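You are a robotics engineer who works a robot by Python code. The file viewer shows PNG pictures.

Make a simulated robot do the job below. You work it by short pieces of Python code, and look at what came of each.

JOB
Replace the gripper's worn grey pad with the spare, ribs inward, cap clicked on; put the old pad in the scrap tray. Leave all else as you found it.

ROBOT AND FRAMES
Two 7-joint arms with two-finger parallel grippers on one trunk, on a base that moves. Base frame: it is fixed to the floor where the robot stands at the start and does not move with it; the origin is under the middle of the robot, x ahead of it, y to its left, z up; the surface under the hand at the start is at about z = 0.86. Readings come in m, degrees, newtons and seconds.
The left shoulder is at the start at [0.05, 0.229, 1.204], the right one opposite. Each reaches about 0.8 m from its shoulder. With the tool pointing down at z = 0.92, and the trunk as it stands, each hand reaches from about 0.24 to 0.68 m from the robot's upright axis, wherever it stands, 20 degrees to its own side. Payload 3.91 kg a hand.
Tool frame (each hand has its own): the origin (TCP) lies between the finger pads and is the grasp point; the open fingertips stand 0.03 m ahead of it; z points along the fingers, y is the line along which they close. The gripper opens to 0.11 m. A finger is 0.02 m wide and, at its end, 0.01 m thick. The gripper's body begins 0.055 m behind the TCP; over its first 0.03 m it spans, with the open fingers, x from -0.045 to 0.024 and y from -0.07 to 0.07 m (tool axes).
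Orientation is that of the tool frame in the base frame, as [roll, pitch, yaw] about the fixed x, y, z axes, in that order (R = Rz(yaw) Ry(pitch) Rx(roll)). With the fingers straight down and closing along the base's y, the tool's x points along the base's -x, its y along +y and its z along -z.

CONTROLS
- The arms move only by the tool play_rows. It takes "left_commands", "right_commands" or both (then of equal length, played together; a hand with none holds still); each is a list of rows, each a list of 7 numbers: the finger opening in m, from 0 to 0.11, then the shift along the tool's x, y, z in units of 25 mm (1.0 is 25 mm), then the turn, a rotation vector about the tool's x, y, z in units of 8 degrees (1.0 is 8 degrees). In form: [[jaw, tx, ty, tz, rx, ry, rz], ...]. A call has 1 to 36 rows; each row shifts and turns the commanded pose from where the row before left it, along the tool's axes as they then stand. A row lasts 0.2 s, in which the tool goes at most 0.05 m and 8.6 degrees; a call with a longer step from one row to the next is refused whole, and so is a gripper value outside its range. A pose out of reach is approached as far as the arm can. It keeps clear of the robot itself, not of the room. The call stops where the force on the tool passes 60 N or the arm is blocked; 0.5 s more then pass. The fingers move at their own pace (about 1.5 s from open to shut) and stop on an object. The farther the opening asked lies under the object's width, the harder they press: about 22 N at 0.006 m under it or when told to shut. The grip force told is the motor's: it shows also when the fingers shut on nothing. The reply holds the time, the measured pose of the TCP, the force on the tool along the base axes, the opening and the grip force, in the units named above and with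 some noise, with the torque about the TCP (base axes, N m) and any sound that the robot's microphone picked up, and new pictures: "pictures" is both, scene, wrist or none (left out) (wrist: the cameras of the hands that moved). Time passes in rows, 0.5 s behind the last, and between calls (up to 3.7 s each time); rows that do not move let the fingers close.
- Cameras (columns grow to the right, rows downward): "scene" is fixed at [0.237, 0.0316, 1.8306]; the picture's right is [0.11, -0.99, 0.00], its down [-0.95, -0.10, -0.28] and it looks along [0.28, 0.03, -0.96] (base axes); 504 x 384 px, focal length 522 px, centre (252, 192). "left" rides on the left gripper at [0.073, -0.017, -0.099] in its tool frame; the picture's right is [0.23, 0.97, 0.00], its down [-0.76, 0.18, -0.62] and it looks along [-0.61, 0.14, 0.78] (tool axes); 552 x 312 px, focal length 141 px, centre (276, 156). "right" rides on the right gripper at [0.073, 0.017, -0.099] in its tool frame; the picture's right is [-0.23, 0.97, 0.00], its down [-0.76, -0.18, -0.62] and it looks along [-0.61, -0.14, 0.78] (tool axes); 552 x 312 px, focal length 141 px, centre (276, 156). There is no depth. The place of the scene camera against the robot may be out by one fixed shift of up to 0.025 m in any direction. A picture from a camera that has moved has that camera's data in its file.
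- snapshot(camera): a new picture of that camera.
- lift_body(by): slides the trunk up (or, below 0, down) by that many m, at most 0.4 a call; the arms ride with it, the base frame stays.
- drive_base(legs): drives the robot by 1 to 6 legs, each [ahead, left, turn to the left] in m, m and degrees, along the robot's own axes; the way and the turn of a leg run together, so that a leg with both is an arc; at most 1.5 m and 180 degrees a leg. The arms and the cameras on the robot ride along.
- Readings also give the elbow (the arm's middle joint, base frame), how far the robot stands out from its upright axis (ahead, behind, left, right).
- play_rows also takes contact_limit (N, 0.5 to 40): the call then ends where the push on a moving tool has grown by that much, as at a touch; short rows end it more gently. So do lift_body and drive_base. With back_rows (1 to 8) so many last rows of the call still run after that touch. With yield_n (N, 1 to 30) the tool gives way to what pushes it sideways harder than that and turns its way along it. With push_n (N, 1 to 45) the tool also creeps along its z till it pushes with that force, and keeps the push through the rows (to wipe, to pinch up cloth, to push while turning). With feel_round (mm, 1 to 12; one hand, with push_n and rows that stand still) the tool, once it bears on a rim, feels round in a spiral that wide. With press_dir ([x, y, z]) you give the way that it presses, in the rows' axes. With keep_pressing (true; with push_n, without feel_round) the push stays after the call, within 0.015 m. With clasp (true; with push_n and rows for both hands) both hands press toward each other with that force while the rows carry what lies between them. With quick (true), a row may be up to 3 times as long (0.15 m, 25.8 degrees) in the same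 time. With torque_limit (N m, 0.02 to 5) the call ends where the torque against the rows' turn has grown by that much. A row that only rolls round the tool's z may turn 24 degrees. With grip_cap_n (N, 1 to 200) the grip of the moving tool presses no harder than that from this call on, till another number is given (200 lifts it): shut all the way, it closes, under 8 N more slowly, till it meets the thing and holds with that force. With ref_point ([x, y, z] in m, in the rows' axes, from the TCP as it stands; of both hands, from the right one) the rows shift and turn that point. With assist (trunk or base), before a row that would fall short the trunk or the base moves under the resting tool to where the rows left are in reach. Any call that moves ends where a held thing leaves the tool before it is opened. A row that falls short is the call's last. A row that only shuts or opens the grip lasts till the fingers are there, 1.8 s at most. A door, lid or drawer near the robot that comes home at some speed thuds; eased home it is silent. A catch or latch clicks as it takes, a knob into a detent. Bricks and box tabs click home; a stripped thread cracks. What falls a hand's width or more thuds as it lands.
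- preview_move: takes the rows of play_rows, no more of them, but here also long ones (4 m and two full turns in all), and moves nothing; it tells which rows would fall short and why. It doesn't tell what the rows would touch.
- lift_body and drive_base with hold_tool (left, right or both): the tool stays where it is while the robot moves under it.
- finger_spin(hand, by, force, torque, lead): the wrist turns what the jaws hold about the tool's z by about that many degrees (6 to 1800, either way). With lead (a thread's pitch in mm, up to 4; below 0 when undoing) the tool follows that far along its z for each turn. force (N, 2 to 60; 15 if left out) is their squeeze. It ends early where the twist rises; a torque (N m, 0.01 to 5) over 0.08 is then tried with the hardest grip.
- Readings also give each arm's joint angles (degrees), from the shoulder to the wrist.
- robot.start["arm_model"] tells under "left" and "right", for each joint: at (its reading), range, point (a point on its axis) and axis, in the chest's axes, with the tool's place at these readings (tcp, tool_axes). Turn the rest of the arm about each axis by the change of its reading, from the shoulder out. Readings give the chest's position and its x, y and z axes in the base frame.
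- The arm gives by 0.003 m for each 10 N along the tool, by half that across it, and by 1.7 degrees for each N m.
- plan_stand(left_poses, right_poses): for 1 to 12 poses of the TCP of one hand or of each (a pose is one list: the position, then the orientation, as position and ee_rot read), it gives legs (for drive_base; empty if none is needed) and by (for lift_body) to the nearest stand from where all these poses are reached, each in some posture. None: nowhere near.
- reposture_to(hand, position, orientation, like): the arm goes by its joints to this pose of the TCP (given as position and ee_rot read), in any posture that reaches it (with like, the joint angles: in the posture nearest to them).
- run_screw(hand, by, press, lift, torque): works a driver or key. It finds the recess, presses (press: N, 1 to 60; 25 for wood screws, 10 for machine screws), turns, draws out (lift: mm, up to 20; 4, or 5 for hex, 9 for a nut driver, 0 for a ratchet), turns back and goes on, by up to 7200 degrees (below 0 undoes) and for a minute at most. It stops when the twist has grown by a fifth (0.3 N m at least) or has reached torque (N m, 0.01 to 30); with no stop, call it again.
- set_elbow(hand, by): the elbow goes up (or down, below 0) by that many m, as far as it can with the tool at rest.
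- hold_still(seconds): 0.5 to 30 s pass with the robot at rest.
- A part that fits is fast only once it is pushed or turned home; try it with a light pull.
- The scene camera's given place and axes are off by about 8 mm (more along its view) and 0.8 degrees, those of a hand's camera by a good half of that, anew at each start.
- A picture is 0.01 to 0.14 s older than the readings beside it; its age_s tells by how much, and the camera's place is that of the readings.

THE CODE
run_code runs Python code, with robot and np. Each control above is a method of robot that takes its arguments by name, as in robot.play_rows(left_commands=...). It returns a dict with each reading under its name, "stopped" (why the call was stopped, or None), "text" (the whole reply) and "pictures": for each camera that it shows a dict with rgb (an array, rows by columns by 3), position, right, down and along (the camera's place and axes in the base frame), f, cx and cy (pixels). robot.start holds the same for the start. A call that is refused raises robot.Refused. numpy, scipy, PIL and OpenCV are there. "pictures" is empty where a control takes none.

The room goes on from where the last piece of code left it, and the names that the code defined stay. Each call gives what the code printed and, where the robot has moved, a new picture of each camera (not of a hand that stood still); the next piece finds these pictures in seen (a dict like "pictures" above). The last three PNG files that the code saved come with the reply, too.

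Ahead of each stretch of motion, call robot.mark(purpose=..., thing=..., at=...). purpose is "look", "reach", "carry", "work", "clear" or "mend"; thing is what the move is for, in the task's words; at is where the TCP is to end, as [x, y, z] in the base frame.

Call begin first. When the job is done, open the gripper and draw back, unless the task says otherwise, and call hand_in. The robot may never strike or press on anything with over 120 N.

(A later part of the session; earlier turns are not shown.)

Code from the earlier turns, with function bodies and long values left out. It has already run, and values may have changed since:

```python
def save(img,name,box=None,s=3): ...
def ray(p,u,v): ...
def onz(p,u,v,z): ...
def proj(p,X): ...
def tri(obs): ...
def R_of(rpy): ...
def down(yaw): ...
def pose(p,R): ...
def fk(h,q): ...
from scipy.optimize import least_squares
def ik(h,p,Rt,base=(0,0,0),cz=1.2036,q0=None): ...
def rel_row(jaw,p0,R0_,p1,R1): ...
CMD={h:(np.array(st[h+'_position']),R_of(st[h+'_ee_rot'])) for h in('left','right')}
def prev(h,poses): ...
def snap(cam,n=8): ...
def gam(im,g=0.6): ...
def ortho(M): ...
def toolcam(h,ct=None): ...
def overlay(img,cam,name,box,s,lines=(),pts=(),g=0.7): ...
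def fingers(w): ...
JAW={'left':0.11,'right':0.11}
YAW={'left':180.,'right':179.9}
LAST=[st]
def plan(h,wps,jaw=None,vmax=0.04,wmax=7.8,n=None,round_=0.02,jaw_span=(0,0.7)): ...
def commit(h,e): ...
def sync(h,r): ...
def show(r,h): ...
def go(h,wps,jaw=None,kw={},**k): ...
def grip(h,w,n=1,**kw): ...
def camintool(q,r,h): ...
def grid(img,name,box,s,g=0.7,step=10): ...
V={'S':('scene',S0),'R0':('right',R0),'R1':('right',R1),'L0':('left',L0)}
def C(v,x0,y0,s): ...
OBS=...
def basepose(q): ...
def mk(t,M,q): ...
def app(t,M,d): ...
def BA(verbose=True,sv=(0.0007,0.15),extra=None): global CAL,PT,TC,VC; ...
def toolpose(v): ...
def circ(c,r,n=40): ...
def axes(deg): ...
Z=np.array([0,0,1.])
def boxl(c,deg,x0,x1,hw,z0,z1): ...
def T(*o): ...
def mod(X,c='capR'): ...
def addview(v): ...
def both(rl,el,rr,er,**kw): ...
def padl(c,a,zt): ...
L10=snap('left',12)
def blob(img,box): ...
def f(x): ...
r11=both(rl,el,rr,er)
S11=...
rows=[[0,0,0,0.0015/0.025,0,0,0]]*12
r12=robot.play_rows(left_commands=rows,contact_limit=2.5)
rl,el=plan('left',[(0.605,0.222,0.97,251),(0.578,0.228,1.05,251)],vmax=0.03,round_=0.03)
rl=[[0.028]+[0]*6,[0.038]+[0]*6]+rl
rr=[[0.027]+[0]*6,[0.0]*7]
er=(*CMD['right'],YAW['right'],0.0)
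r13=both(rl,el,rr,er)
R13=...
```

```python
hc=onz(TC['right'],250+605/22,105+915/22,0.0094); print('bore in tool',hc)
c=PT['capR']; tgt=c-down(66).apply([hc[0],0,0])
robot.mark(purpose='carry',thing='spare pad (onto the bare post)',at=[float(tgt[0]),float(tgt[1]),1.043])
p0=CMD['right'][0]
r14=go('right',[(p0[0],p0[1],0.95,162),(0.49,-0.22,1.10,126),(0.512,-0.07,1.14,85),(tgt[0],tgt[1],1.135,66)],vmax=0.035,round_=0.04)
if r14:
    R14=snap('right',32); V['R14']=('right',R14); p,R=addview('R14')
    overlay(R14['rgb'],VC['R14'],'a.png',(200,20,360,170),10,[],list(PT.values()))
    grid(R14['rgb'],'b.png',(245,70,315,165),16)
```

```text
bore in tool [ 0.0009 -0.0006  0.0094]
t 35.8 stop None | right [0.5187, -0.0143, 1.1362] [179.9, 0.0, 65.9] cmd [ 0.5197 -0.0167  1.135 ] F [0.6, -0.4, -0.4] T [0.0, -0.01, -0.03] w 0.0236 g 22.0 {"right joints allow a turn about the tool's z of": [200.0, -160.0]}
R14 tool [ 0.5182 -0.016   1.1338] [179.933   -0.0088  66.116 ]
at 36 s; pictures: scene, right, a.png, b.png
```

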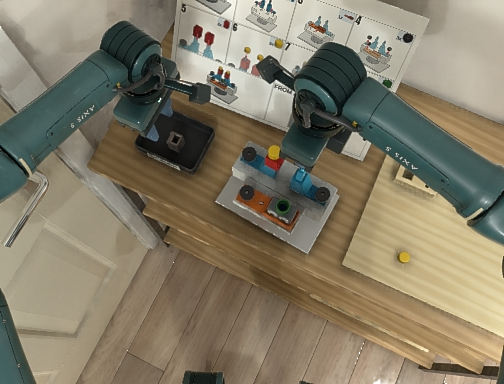

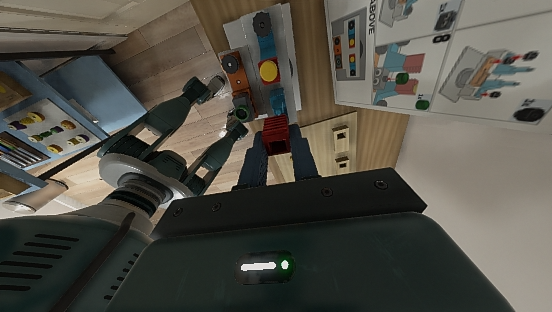

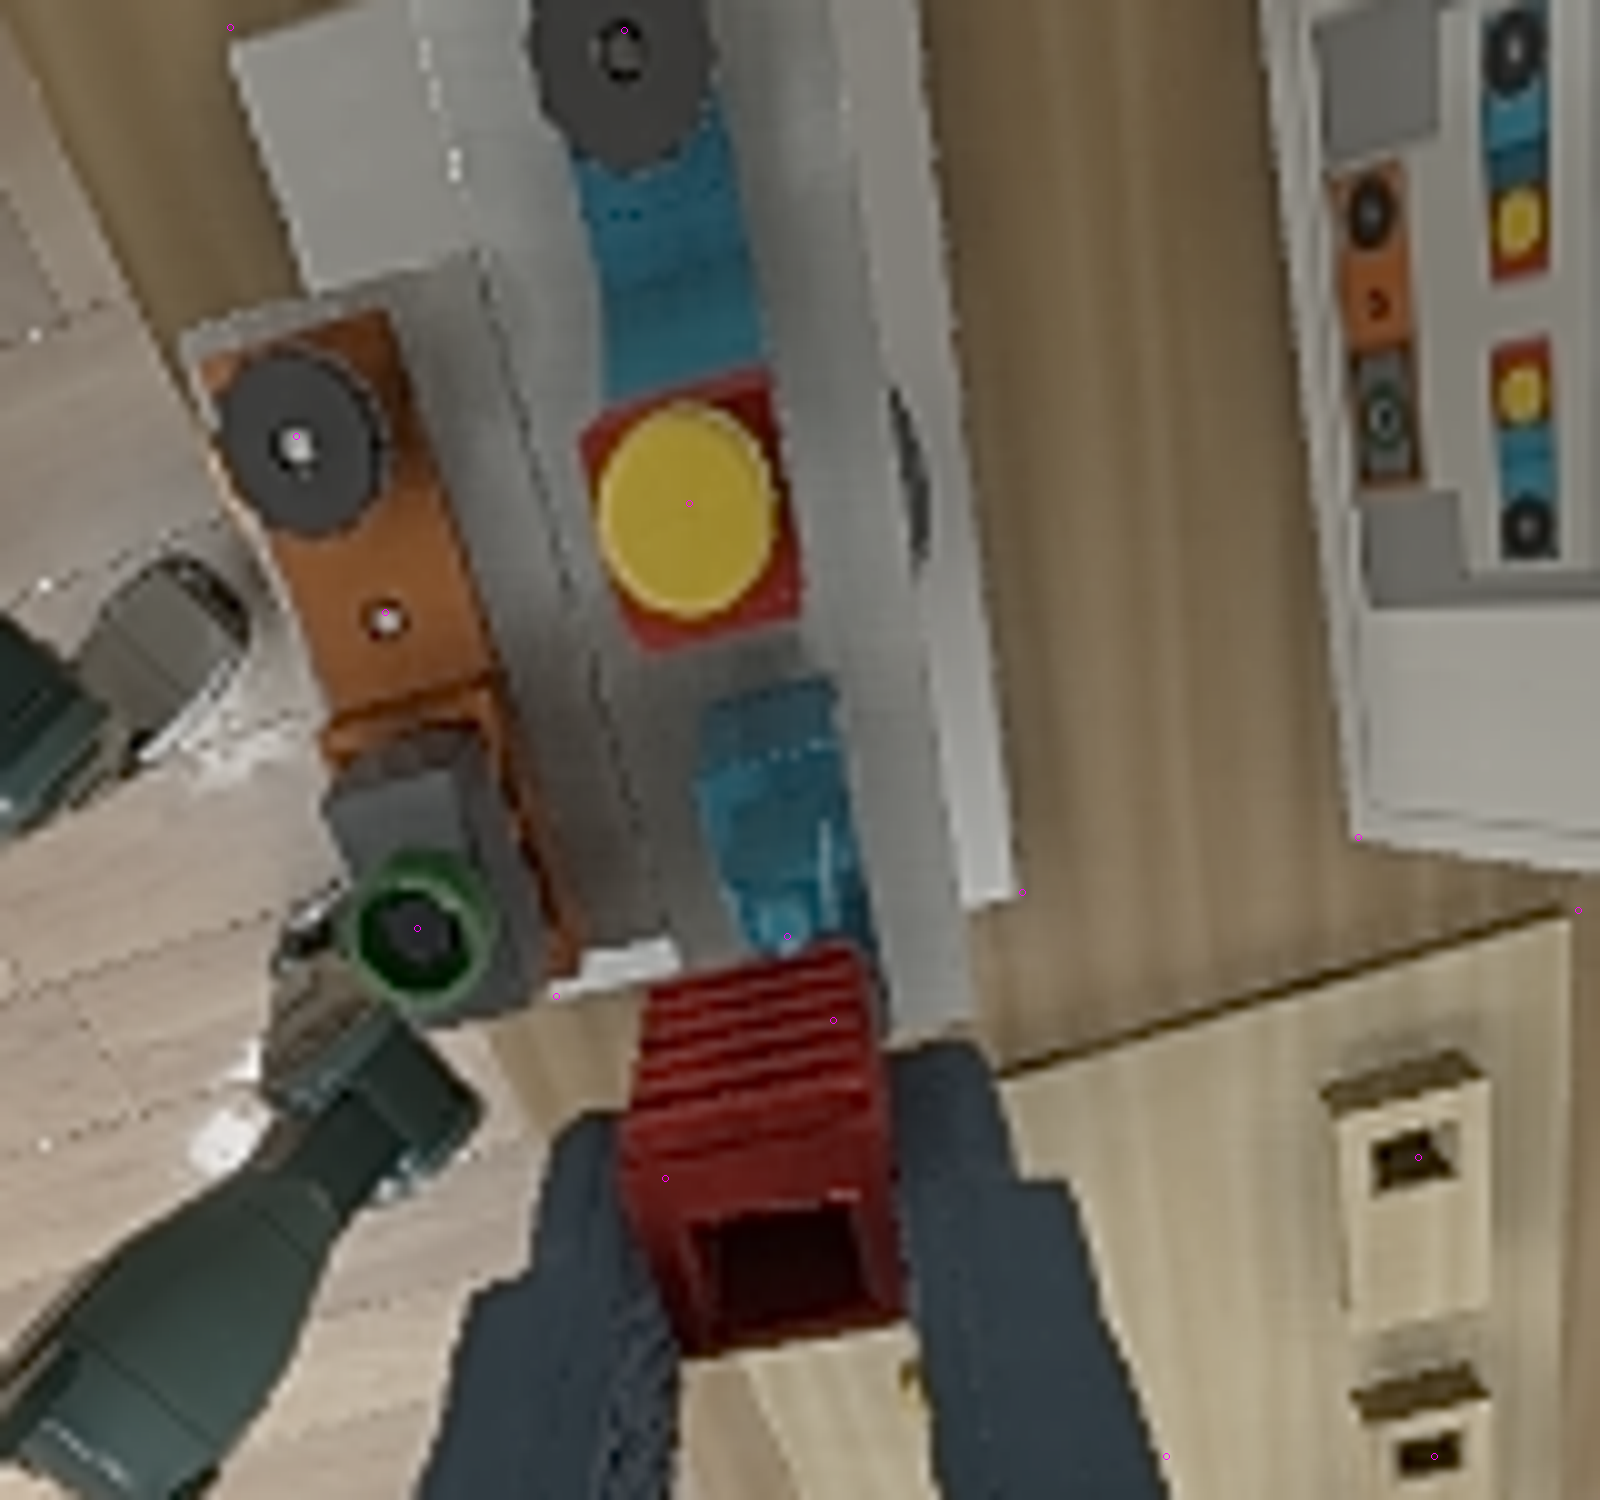

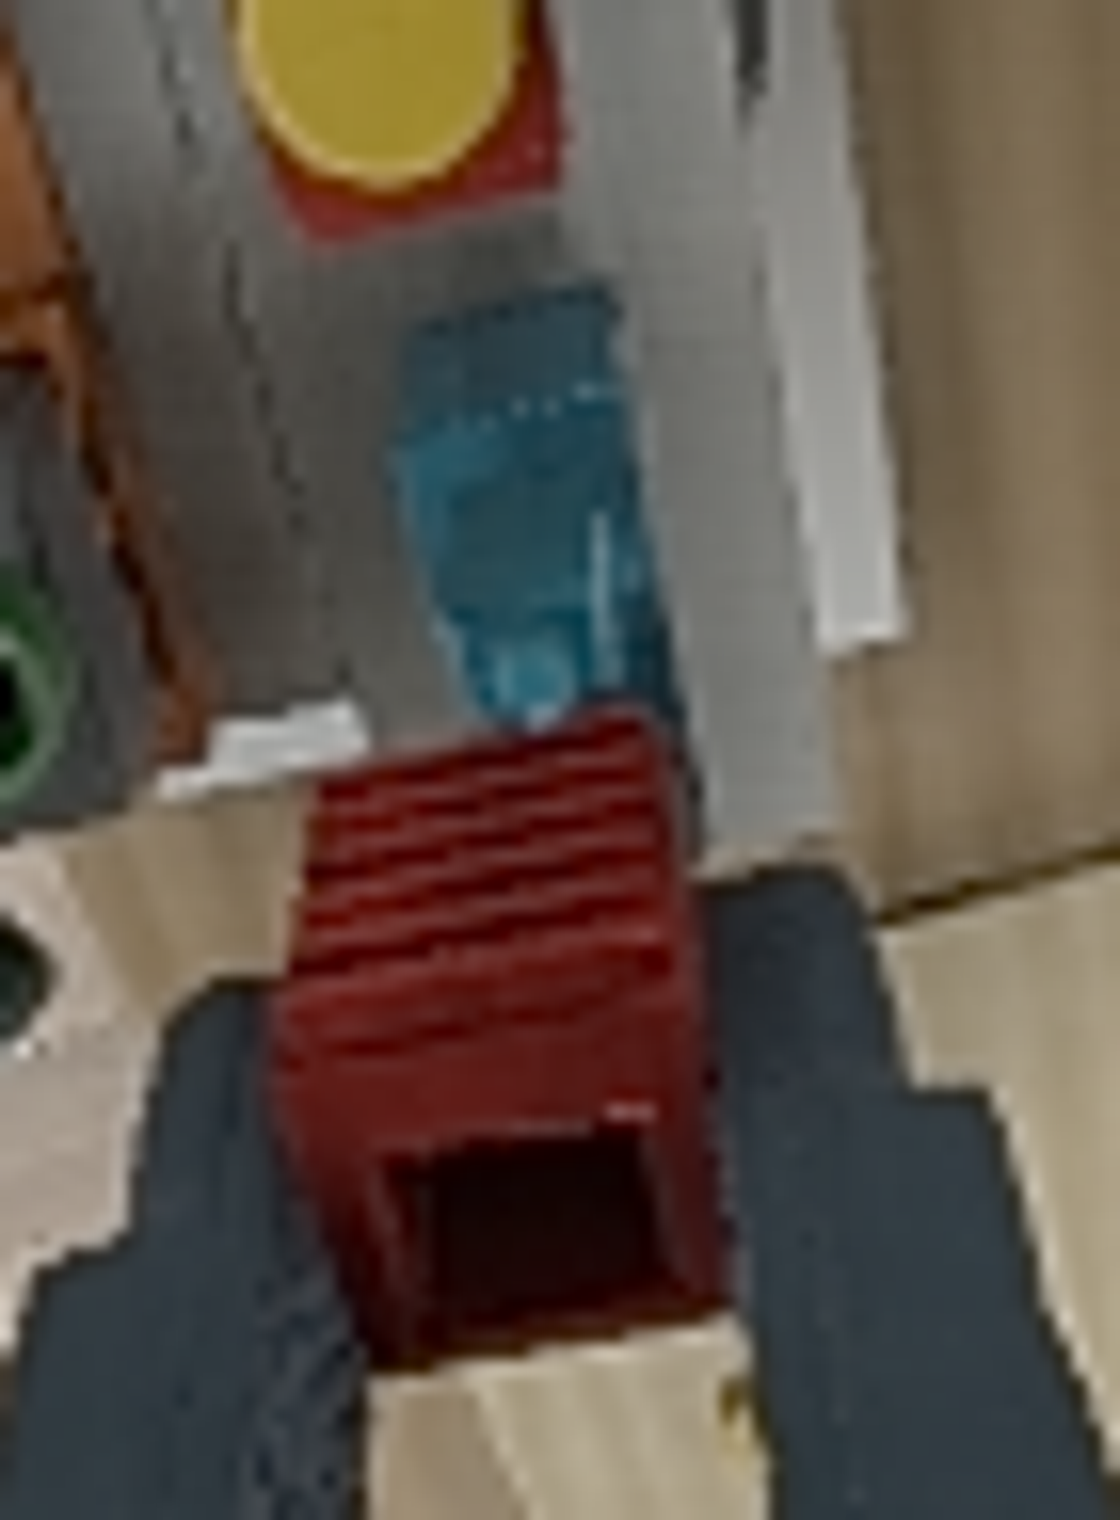

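```python
w=C('R14',200,20,10)
for k,xy in dict(plateFL=(227,43),knobL=(622,49),knobF=(295,448),holeO=(386,620),capL=(687,510),green=(413,937),plateBR=(1020,897),sheetR=(1355,838),matBL=(1574,914),hole1=(1414,1159),hole2=(1429,1455)).items(): OBS[k].append(w(*xy))
BA(verbose=True,sv=(0.0012,0.15))
for v in('R4','R5','R14'):
    p,R=toolpose(v); print(v,p,R.as_euler('xyz',degrees=True),R.inv().apply(PT['capR']-p))
for a,b in(('capL','capR'),('knobL','knobR'),('plateFL','plateFR')):
    d=PT[a]-PT[b]; print(np.degrees(np.arctan2(d[0],d[1])),np.linalg.norm(d))
print('mirror of capL',PT['knobL']+PT['knobR']-PT['capL'])
c=PT['capR']; L=boxl(c,66,-0.005,0.005,0.0075,c[2]-0.049,c[2]-0.014)+[circ(c-Z*0.004,0.003)]
overlay(R14['rgb'],VC['R14'],'a.png',(260,80,300,125),25,L)
overlay(S11['rgb'],VC['S'],'b.png',(285,158,320,195),25,L)
overlay(L10['rgb'],VC['L10'],'c.png',(258,90,298,130),25,L)
```

```text
plateFR [ 0.4183 -0.0506  0.8686] [0.2 0.2 0.2 0.  0.3 0.  0.3 0.1]
plateFL [0.4988 0.1308 0.8659] [0.6 0.4 0.1 0.1 0.1]
knobR [ 0.5011 -0.0578  0.9775] [0.3 0.3 0.4 0.2 0.2 0.3 0.2 0.1 0.2 0.3 0.1]
knobF [0.4904 0.0691 0.9766] [0.4 0.  0.1 0.  0.1 0.1 0.1 0.1 0. ]
knobL [0.5596 0.0732 0.9779] [0.2 0.2 0.3 0.1 0.1 0.2 0.2 0.2]
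capL [0.5412 0.0316 1.0466] [0.2 0.3 0.2 0.  0.3 0.1 0.3 0.4 0.3]
capR [ 0.52   -0.016   1.0465] [0.2 0.4 0.  0.1]
green [0.463  0.0086 1.0076] [0.2 0.  0.1 0.1 0.1 0.2 0.3 0.2 0.3 0.1 0.3]
holeO [0.4785 0.044  0.9595] [0.1 0.4 0.  0.2 0.1 0.1 0.3 0.1]
bodyFL [0.541  0.1016 0.9507] [0.4 0.2 0.2 0.1 0.1 0.1 0.1]
matFL [ 0.4046 -0.1143  0.8665] [0.7 0.3 0.1 0.3 0.3 0.1]
matBL [ 0.65   -0.1957  0.8665] [0.  0.1 0.  0.1]
matFR [ 0.2798 -0.4919  0.8665] [0.1 0.1 0.1 0.1]
matBR [ 0.5239 -0.5743  0.8665] [0.  0.3 0.2 0. ]
tabFR [ 0.2159 -0.5502  0.8569] [0.3 0.2 0.1]
hole2 [ 0.5492 -0.3414  0.8864] [0.2 0.3 0.2 0.2 0.1 0.2]
hole1 [ 0.5871 -0.2271  0.8871] [0.1 0.5 0.3 0.2 0.1]
sheetR [ 0.6113 -0.1429  0.8653] [0.3 0.1 0.2 0.2 0.4 0.2]
sheetL [0.729  0.2565 0.866 ] [0.1 0.  0.5 0. ]
spHole [ 0.4826 -0.271   0.9043] [0.2 0.3 0.3 0.1 0.4 0.1]
plateBR [ 0.535  -0.1035  0.8662] [0.2 1.  0.3 0.1 0.2 0.1 0.1]
right [ 0.2  0.1  0.3 -0.  -0.1 -0.  -0.  -0. ] [-0.3  0.3  0.1  0.2 -0.2 -0.  -0.2  0.1  0.4 -0.2  0.4 -0.3  0.3  0.6 -0.  -0.2] [ 0.0223 -0.0619  0.025   0.0457] [ 0.0741  0.0155 -0.0983] [-0.0946 -0.1238 -0.1758]
left [ 0.1 -0.1 -0.2  0.2  0.2 -0.9  0.3  0.3] [-0.6 -0.1  0.1 -0.1 -0.2 -0.1  0.5  0.4 -0.1  0.3  0.1] [ 0.0223 -0.0619  0.025   0.0457] [ 0.0742 -0.016  -0.0949] [ 0.2087  0.0888 -0.1128]
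R0 [0.8 0.4 0.3] [-0.02  0.01  0.03]
R1 [-0.1 -0.5  1.1] [-0.09  0.05 -0.08]
L0 [ 0.6 -0.8 -0.5] [0.06 0.01 0.01]
R2 [-1.2 -1.4  0.6] [-0.03 -0.   -0.  ]
R3 [-1.4  1.1  0.4] [ 0.1   0.01 -0.04]
R4 [0.1 0.3 0.4] [ 0.05  0.04 -0.03]
R5 [-0.3  0.4 -0.4] [0.01 0.02 0.05]
R6 [0. 0. 0.] [ 0. -0.  0.]
L6 [ 0.3  0.1 -0.3] [-0.   -0.01  0.02]
R7 [-0.5  0.4 -0.1] [ 0.01 -0.04 -0.02]
R8 [ 0.1 -0.3 -0.6] [-0.04 -0.07  0.03]
L8 [-0.  -0.6 -1.4] [ 0.01 -0.04 -0.02]
L10 [ 0.2 -0.4  0.2] [ 0.01 -0.01 -0.03]
R11 [-0. -0. -0.] [-0.  0. -0.]
R13 [-0.  0.  0.] [-0. -0. -0.]
R14 [0.6 0.5 0.6] [0.02 0.01 0.07]
scene [-0.0085  0.0025  0.0132  0.0109  0.0075 -0.0028] 44.07834174839694
R4 [ 0.5218 -0.0166  1.066 ] [-179.8502   -0.0415  155.9229] [ 0.0019 -0.0002  0.0195]
R5 [ 0.5215 -0.0166  1.1   ] [-179.7653    0.017   155.9397] [0.0017 0.0001 0.0535]
R14 [ 0.5189 -0.0155  1.1344] [179.8786  -0.0186  66.0718] [-0.0001  0.001   0.0879]
23.99801259416364 0.05209692944522916
24.043282074938688 0.1434974829258294
23.944379826185017 0.19845728982802857
mirror of capL [ 0.5196 -0.0162  0.9088]
at 36 s; pictures: a.png, b.png, c.png
```

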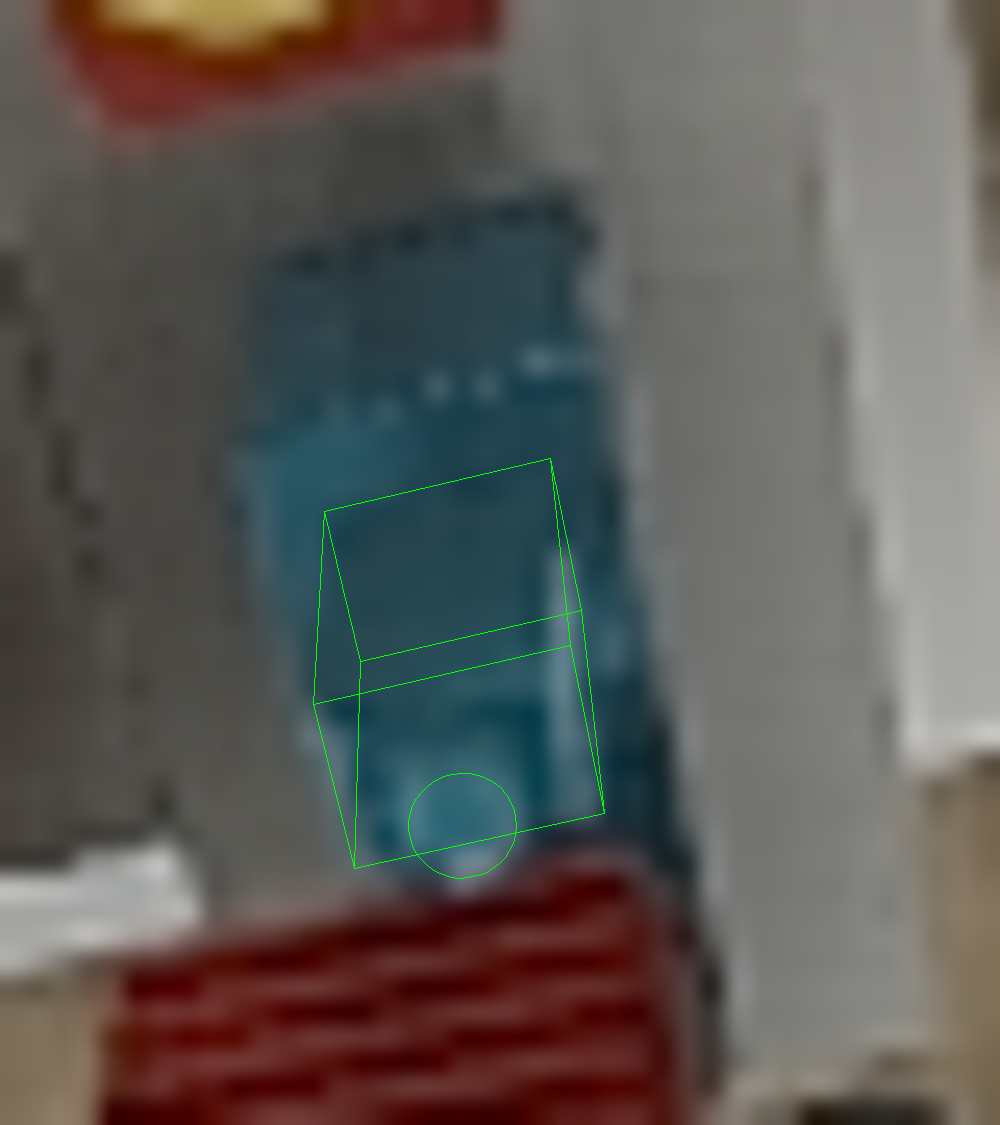

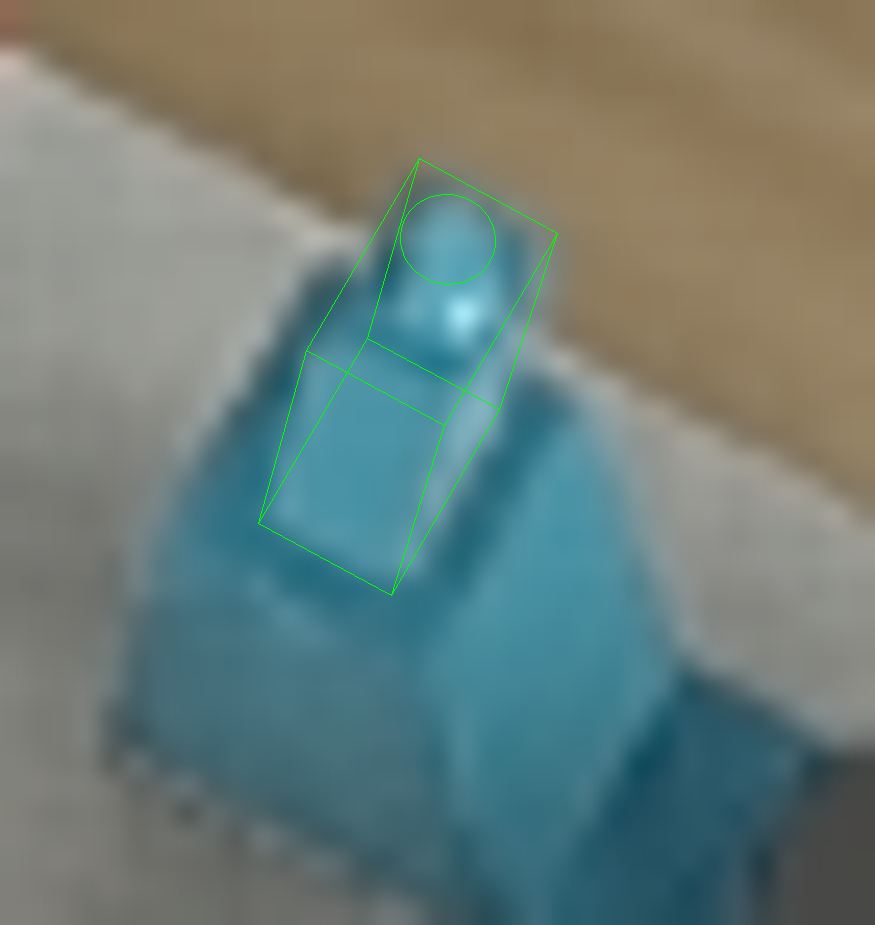

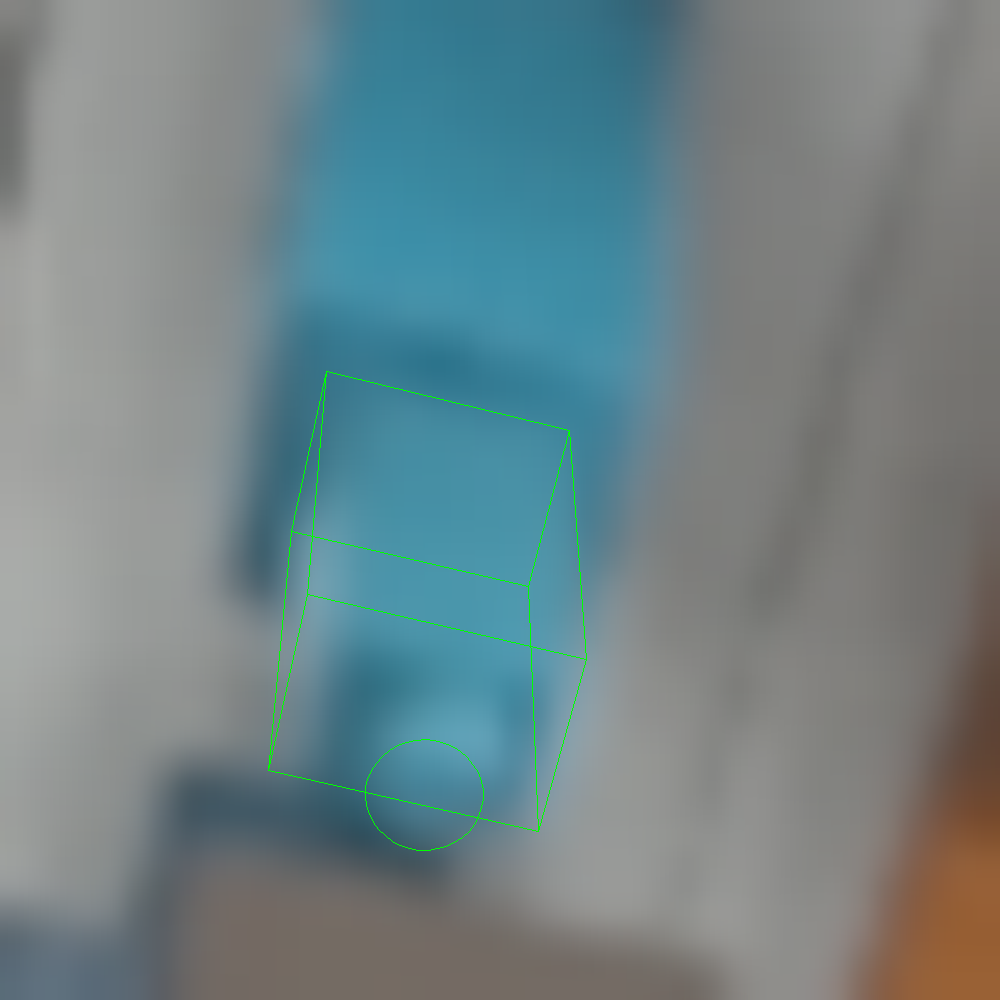

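```python
r15=go('right',[(0.5204,-0.0175,1.11,66),(0.5204,-0.0175,1.093,66)],vmax=0.01)
R15=snap('right',32); V['R15']=('right',R15); p,R=addview('R15')
overlay(R15['rgb'],VC['R15'],'a.png',(200,5,380,165),9,[],list(PT.values()))
```

```text
t 37.6 stop None | right [0.5229, -0.0178, 1.095] [179.9, 0.0, 66.0] cmd [ 0.5204 -0.0175  1.093 ] F [0.0, 0.0, 0.7] T [-0.05, 0.04, 0.0] w 0.0236 g 22.1 {"right joints allow a turn about the tool's z of": [200.0, -160.0]}
R15 tool [ 0.521  -0.0193  1.0939] [179.8895  -0.003   66.1484]
at 38 s; pictures: scene, right, a.png
```

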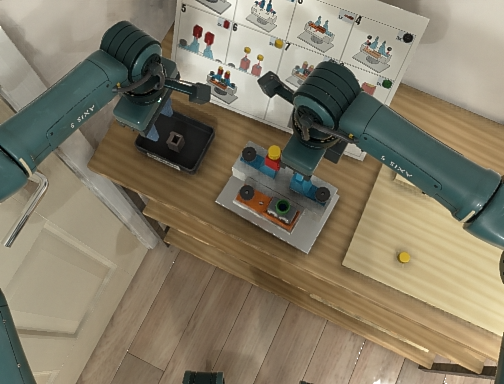

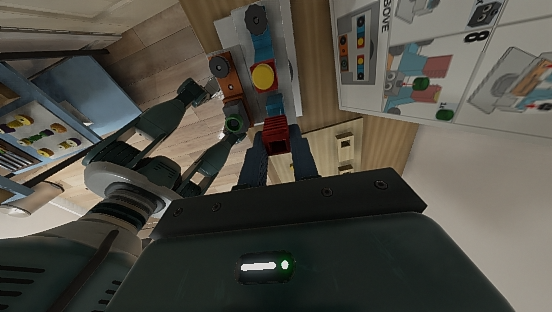

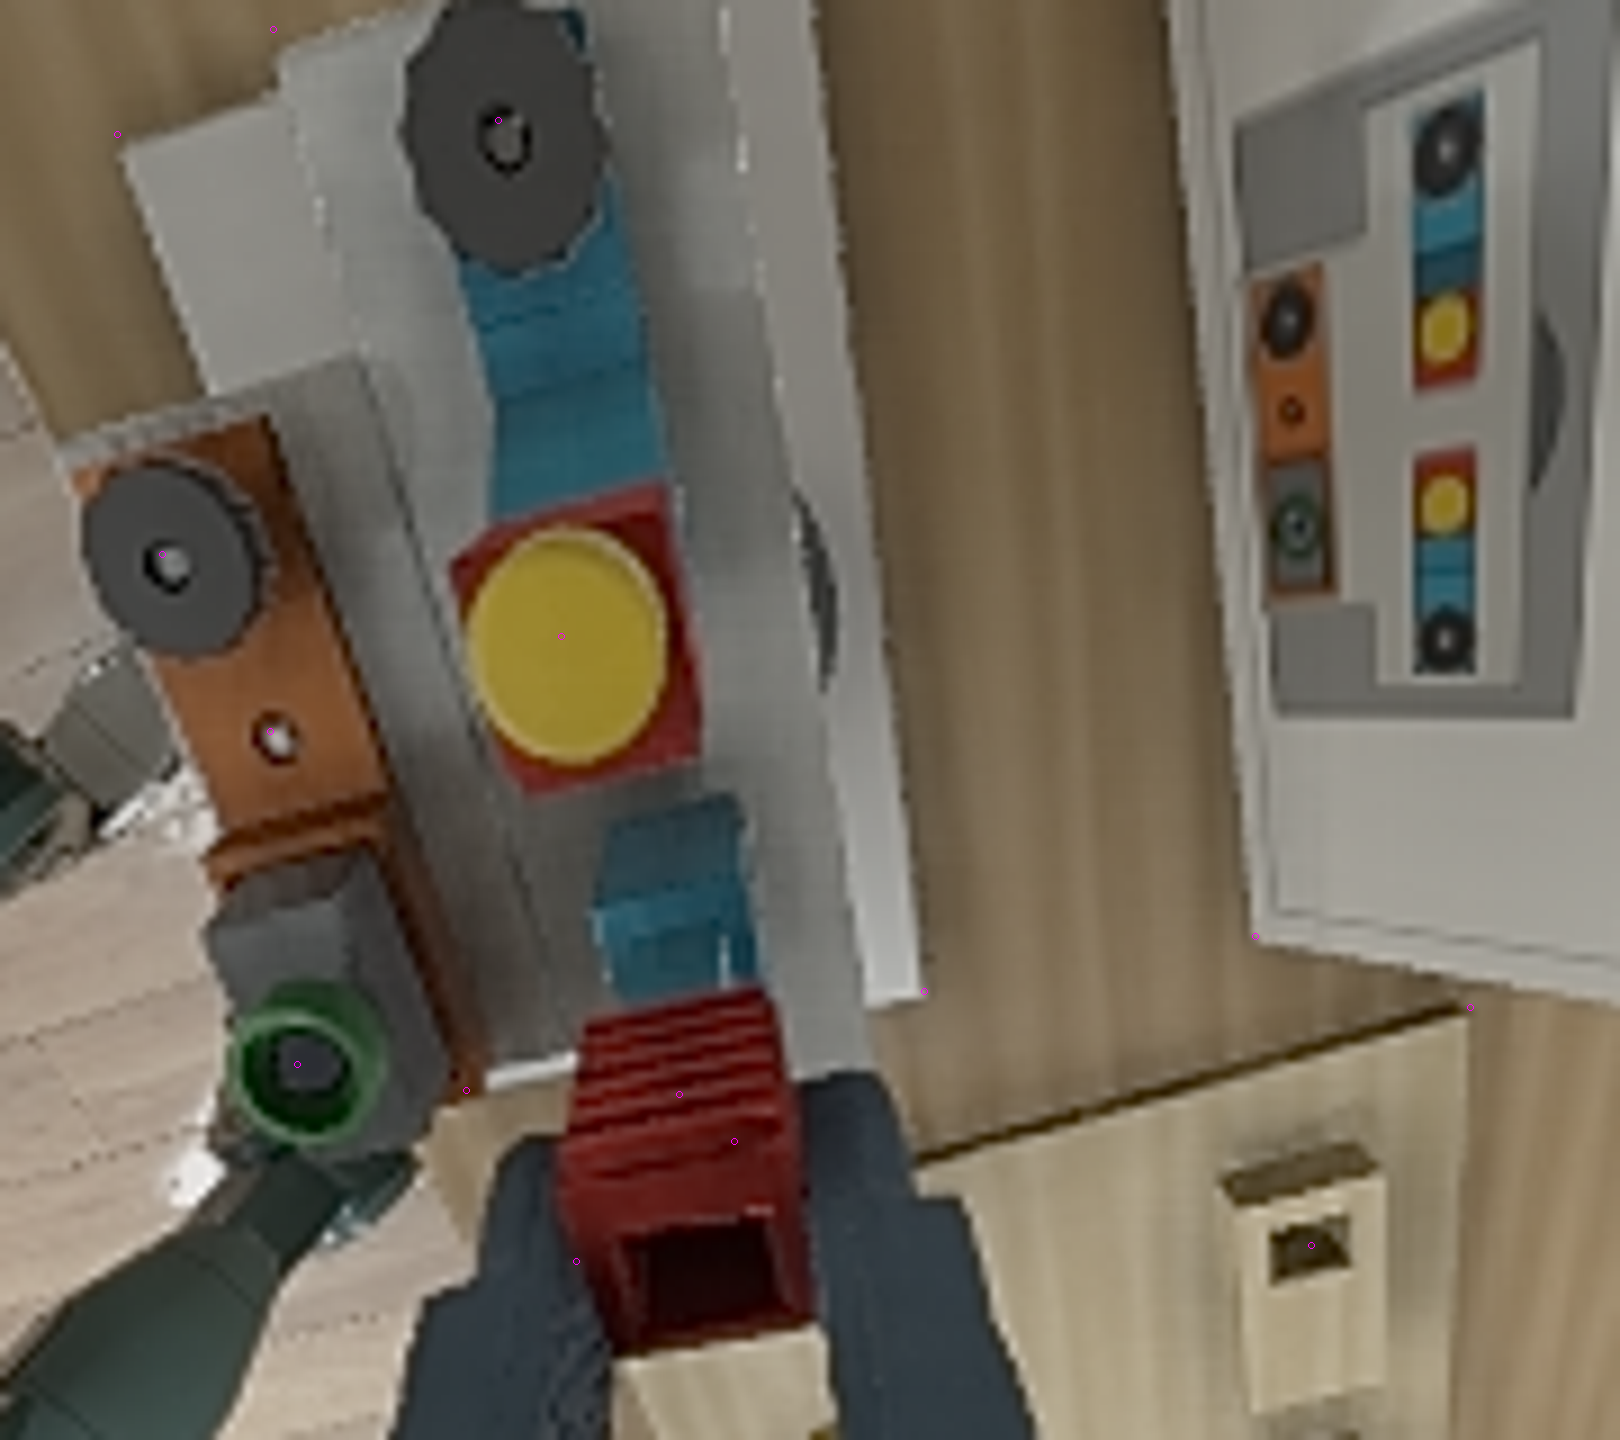

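```python
def resect(v,obs,rep=True):
    h,q=V[v]; t,M=basepose(q)
    def cam(x): return mk(*app(*app(t,M,x),CAL[h]),q)
    def f(x): return np.r_[np.ravel([proj(cam(x),PT[k])-o[1:] for k,o in obs.items()])/0.3,x[:3]/0.0015,x[3:]/np.radians(0.08)]
    s=least_squares(f,np.zeros(6),x_scale=.001,loss='soft_l1'); VC[v]=cam(s.x); p,R=toolpose(v)
    if rep: print(v,np.round(s.fun[:-6]*0.3,1),'\ntool',p,R.as_euler('xyz',degrees=True),'post in tool',R.inv().apply(PT['capR']-p))
    return p,R
w=C('R15',200,5,9)
p,R=resect('R15',{k:w(*xy) for k,xy in dict(plateFL=(118,149),knobL=(505,138),knobF=(168,568),holeO=(276,739),capL=(564,648),green=(301,1073),plateBR=(925,996),sheetR=(1256,940),matBL=(1470,1011),hole1=(1310,1249)).items()})
```

```text
R15 [ 0.4 -0.3 -0.4 -0.1  0.  -0.2 -0.2  0.1  0.2  0.3  0.  -0.1  0.  -0.1 -0.1  0.1 -0.1  0.1  0.1  0. ] 
tool [ 0.5216 -0.0181  1.0943] [179.8785  -0.0443  66.0942] post in tool [ 0.0012 -0.0024  0.0478]
at 38 s; pictures: none, as the robot has not moved
```

```python
tgt=CMD['right'][0]+down(66).apply([0,-0.0014,0])
robot.mark(purpose='work',thing='spare pad (slide it down the post)',at=[float(tgt[0]),float(tgt[1]),1.043])
rows=[[0,0,-0.0007/0.025,0.003/0.025,0,0,0]]*2+[[0,0,0,0.003/0.025,0,0,0]]*13+[[0,0,0,0.0015/0.025,0,0,0]]*7
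r16=robot.play_rows(right_commands=rows,contact_limit=7); show(r16,'right'); LAST[0]=r16
R16=snap('right',32); V['R16']=('right',R16); p,R=addview('R16')
overlay(R16['rgb'],VC['R16'],'a.png',(190,5,370,175),9,[],list(PT.values()))
```

```text
t 39.8 stop stopped in row 9 (right hand): the force on the tool changed by as much as was asked; the commanded pose now lies on the row's line, as far along as the tool got | right [0.5204, -0.0166, 1.0779] [179.9, 0.0, 66.0] cmd [ 0.5204 -0.0175  1.093 ] F [0.0, -1.0, 0.2] T [-0.04, 0.0, 0.01] w 0.0236 g 21.8 {"right joints allow a turn about the tool's z of": [200.0, -160.0], 'stopped in row 9 (right hand)': "the force on the tool changed by as much as was asked; the commanded pose now lies on the row's line, as far along as the tool got"}
R16 tool [ 0.5199 -0.0171  1.0759] [179.8788  -0.0768  66.1946]
at 40 s; pictures: scene, right, a.png
```

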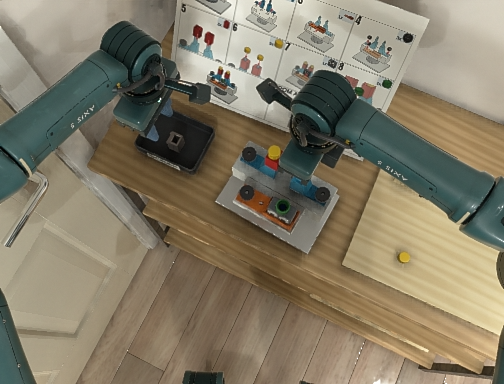

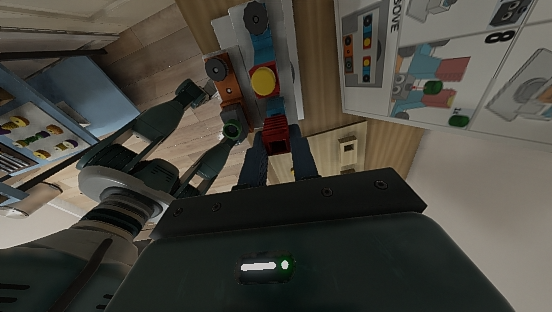

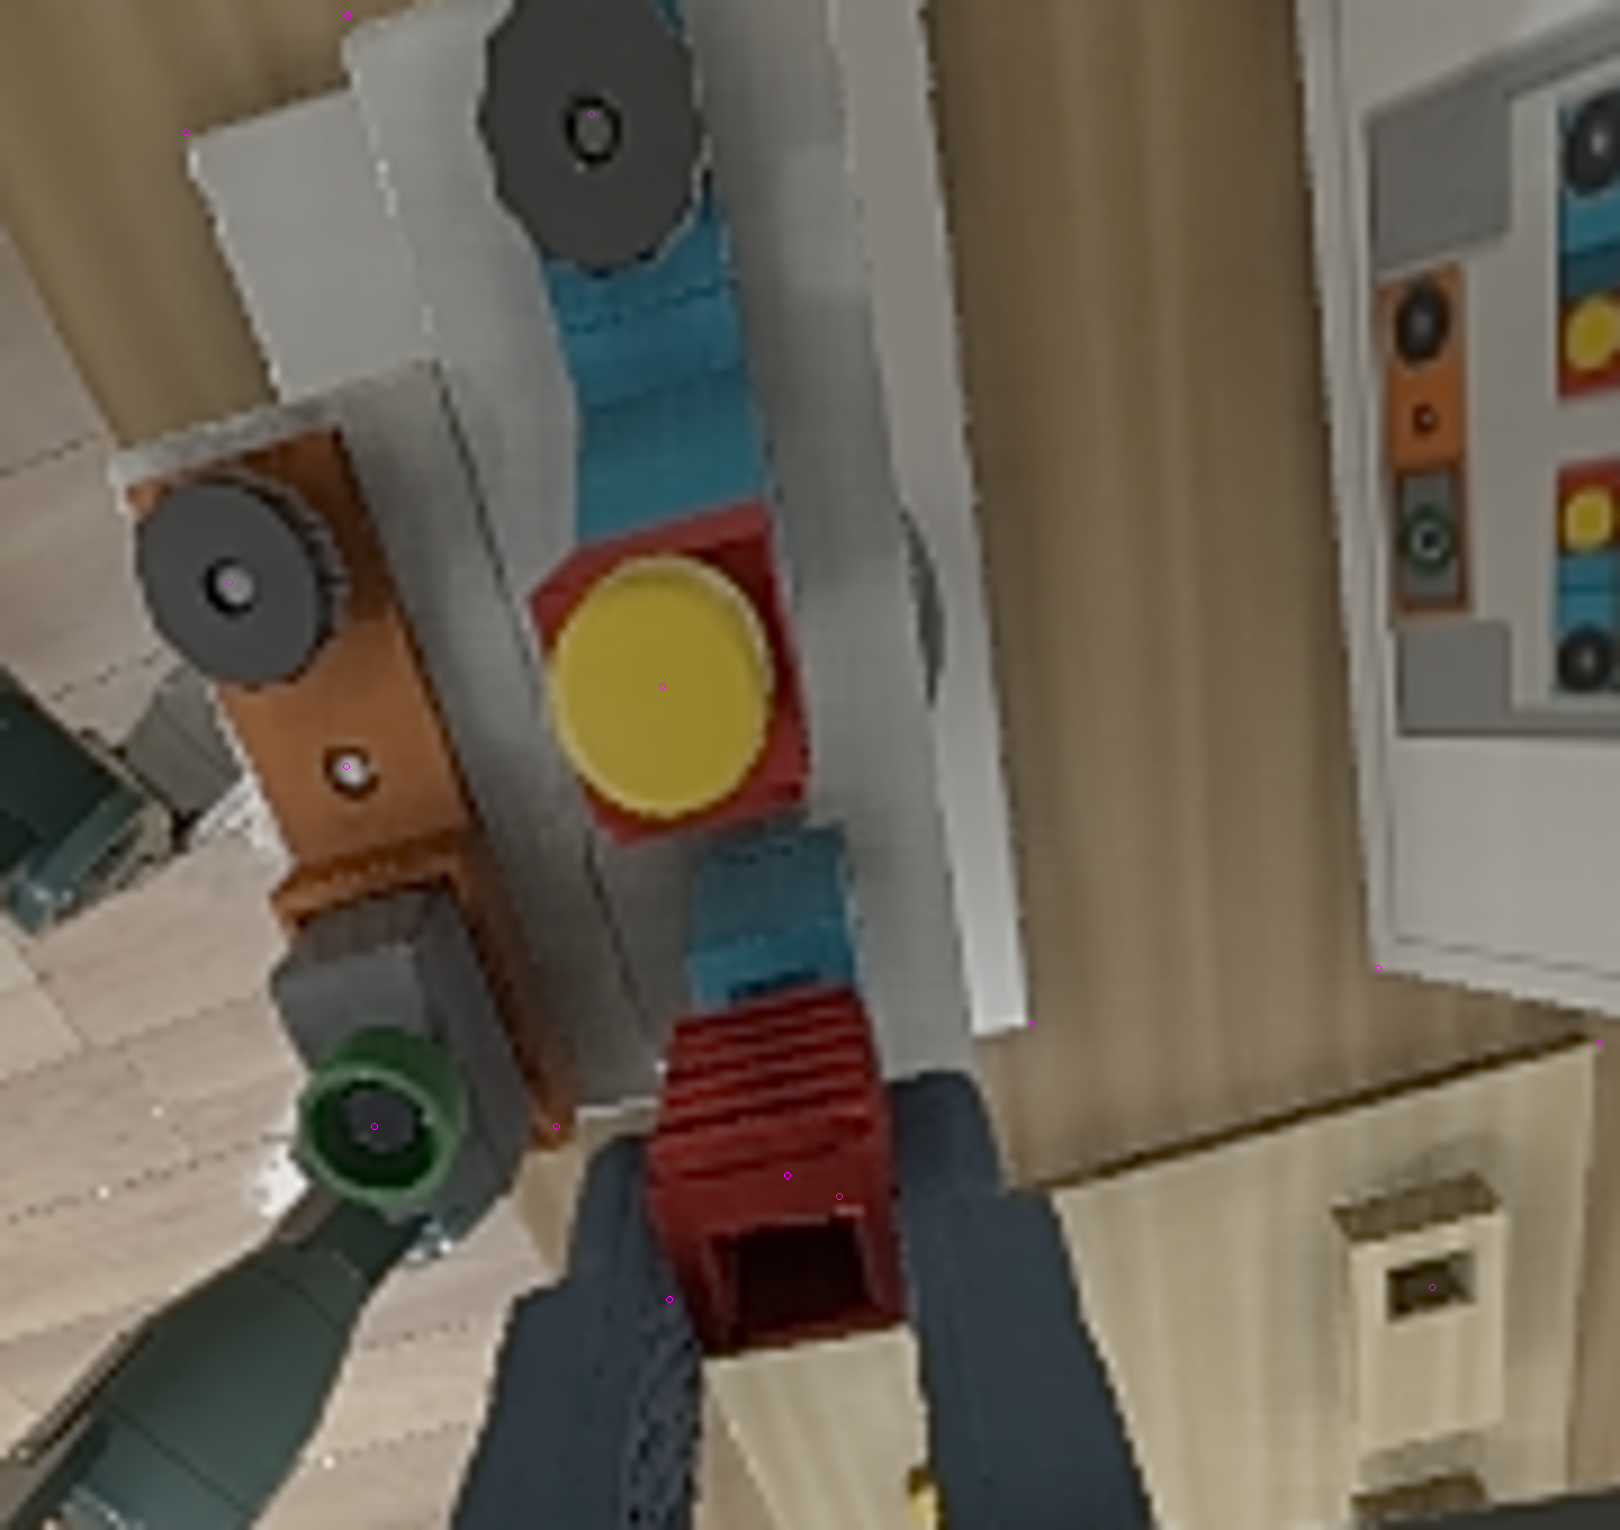

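```python
w=C('R16',190,5,9)
p,R=resect('R16',{k:w(*xy) for k,xy in dict(plateFL=(183,143),knobL=(594,130),knobF=(230,590),holeO=(351,772),capL=(658,693),green=(374,1133),plateBR=(1030,1026),sheetR=(1375,968),matBL=(1598,1043),hole1=(1430,1287)).items()})
print(r16['text'])
ims=[gam(q['rgb'][105:165,252:302],0.5) for q in(R13,R15,R16)]
save(np.concatenate(ims,1),'a.png',None,12)
S16=snap('scene',6)
overlay(S16['rgb'],VC['S'],'b.png',(270,140,330,200),20,padl(PT['capR'],66,p[2]-0.0094))
```

```text
R16 [ 0.5 -0.2 -0.5 -0.3  0.   0.  -0.4  0.   0.2  0.3  0.1 -0.3  0.1  0.  -0.   0.3 -0.2  0.  -0.   0. ] 
tool [ 0.5207 -0.0165  1.0767] [179.8603  -0.0942  66.1225] post in tool [ 0.0001 -0.0009  0.0302]
time: 39.8
left_position: [0.5782, 0.2263, 1.0482]
left_ee_rot: [-180.0, -0.3, -109.4]
left_force: [-0.8, 0.1, -0.9]
left_wrist_torque: [0.02, 0.01, 0.02]
left_width: 0.0376
left_gripper_force: 0.0
left_joint angles: [110.9, 28.4, -122.8, 67.1, -63.6, 77.7, -79.0]
left_elbow: [0.3164, 0.3605, 1.2953]
right_position: [0.5204, -0.0166, 1.0779]
right_ee_rot: [179.9, 0.0, 66.0]
right_force: [0.0, -1.0, 0.2]
right_wrist_torque: [-0.04, 0.0, 0.01]
right_width: 0.0236
right_gripper_force: 21.8
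right_joint angles: [103.8, 10.2, -99.8, 70.9, -74.8, 87.7, -6.9]
right_elbow: [0.3511, -0.2643, 1.2701]
right joints allow a turn about the tool's z of: [200.0, -160.0]
trunk travel left (down, up): [-0.424, 0.079]
robot x, y, heading: [0.0012, 0.0013, 0.1]
stands out: [0.64, 0.295, 0.435, 0.331]
chest position: [0.0003, 0.0001, 1.2029]
chest axes: [[1.0, 0.0, 0.0001], [0.0, 1.0, 0.0], [-0.0001, 0.0, 1.0]]
stopped in row 9 (right hand): the force on the tool changed by as much as was asked; the commanded pose now lies on the row's line, as far along as the tool got
at 40 s; pictures: a.png, b.png
```

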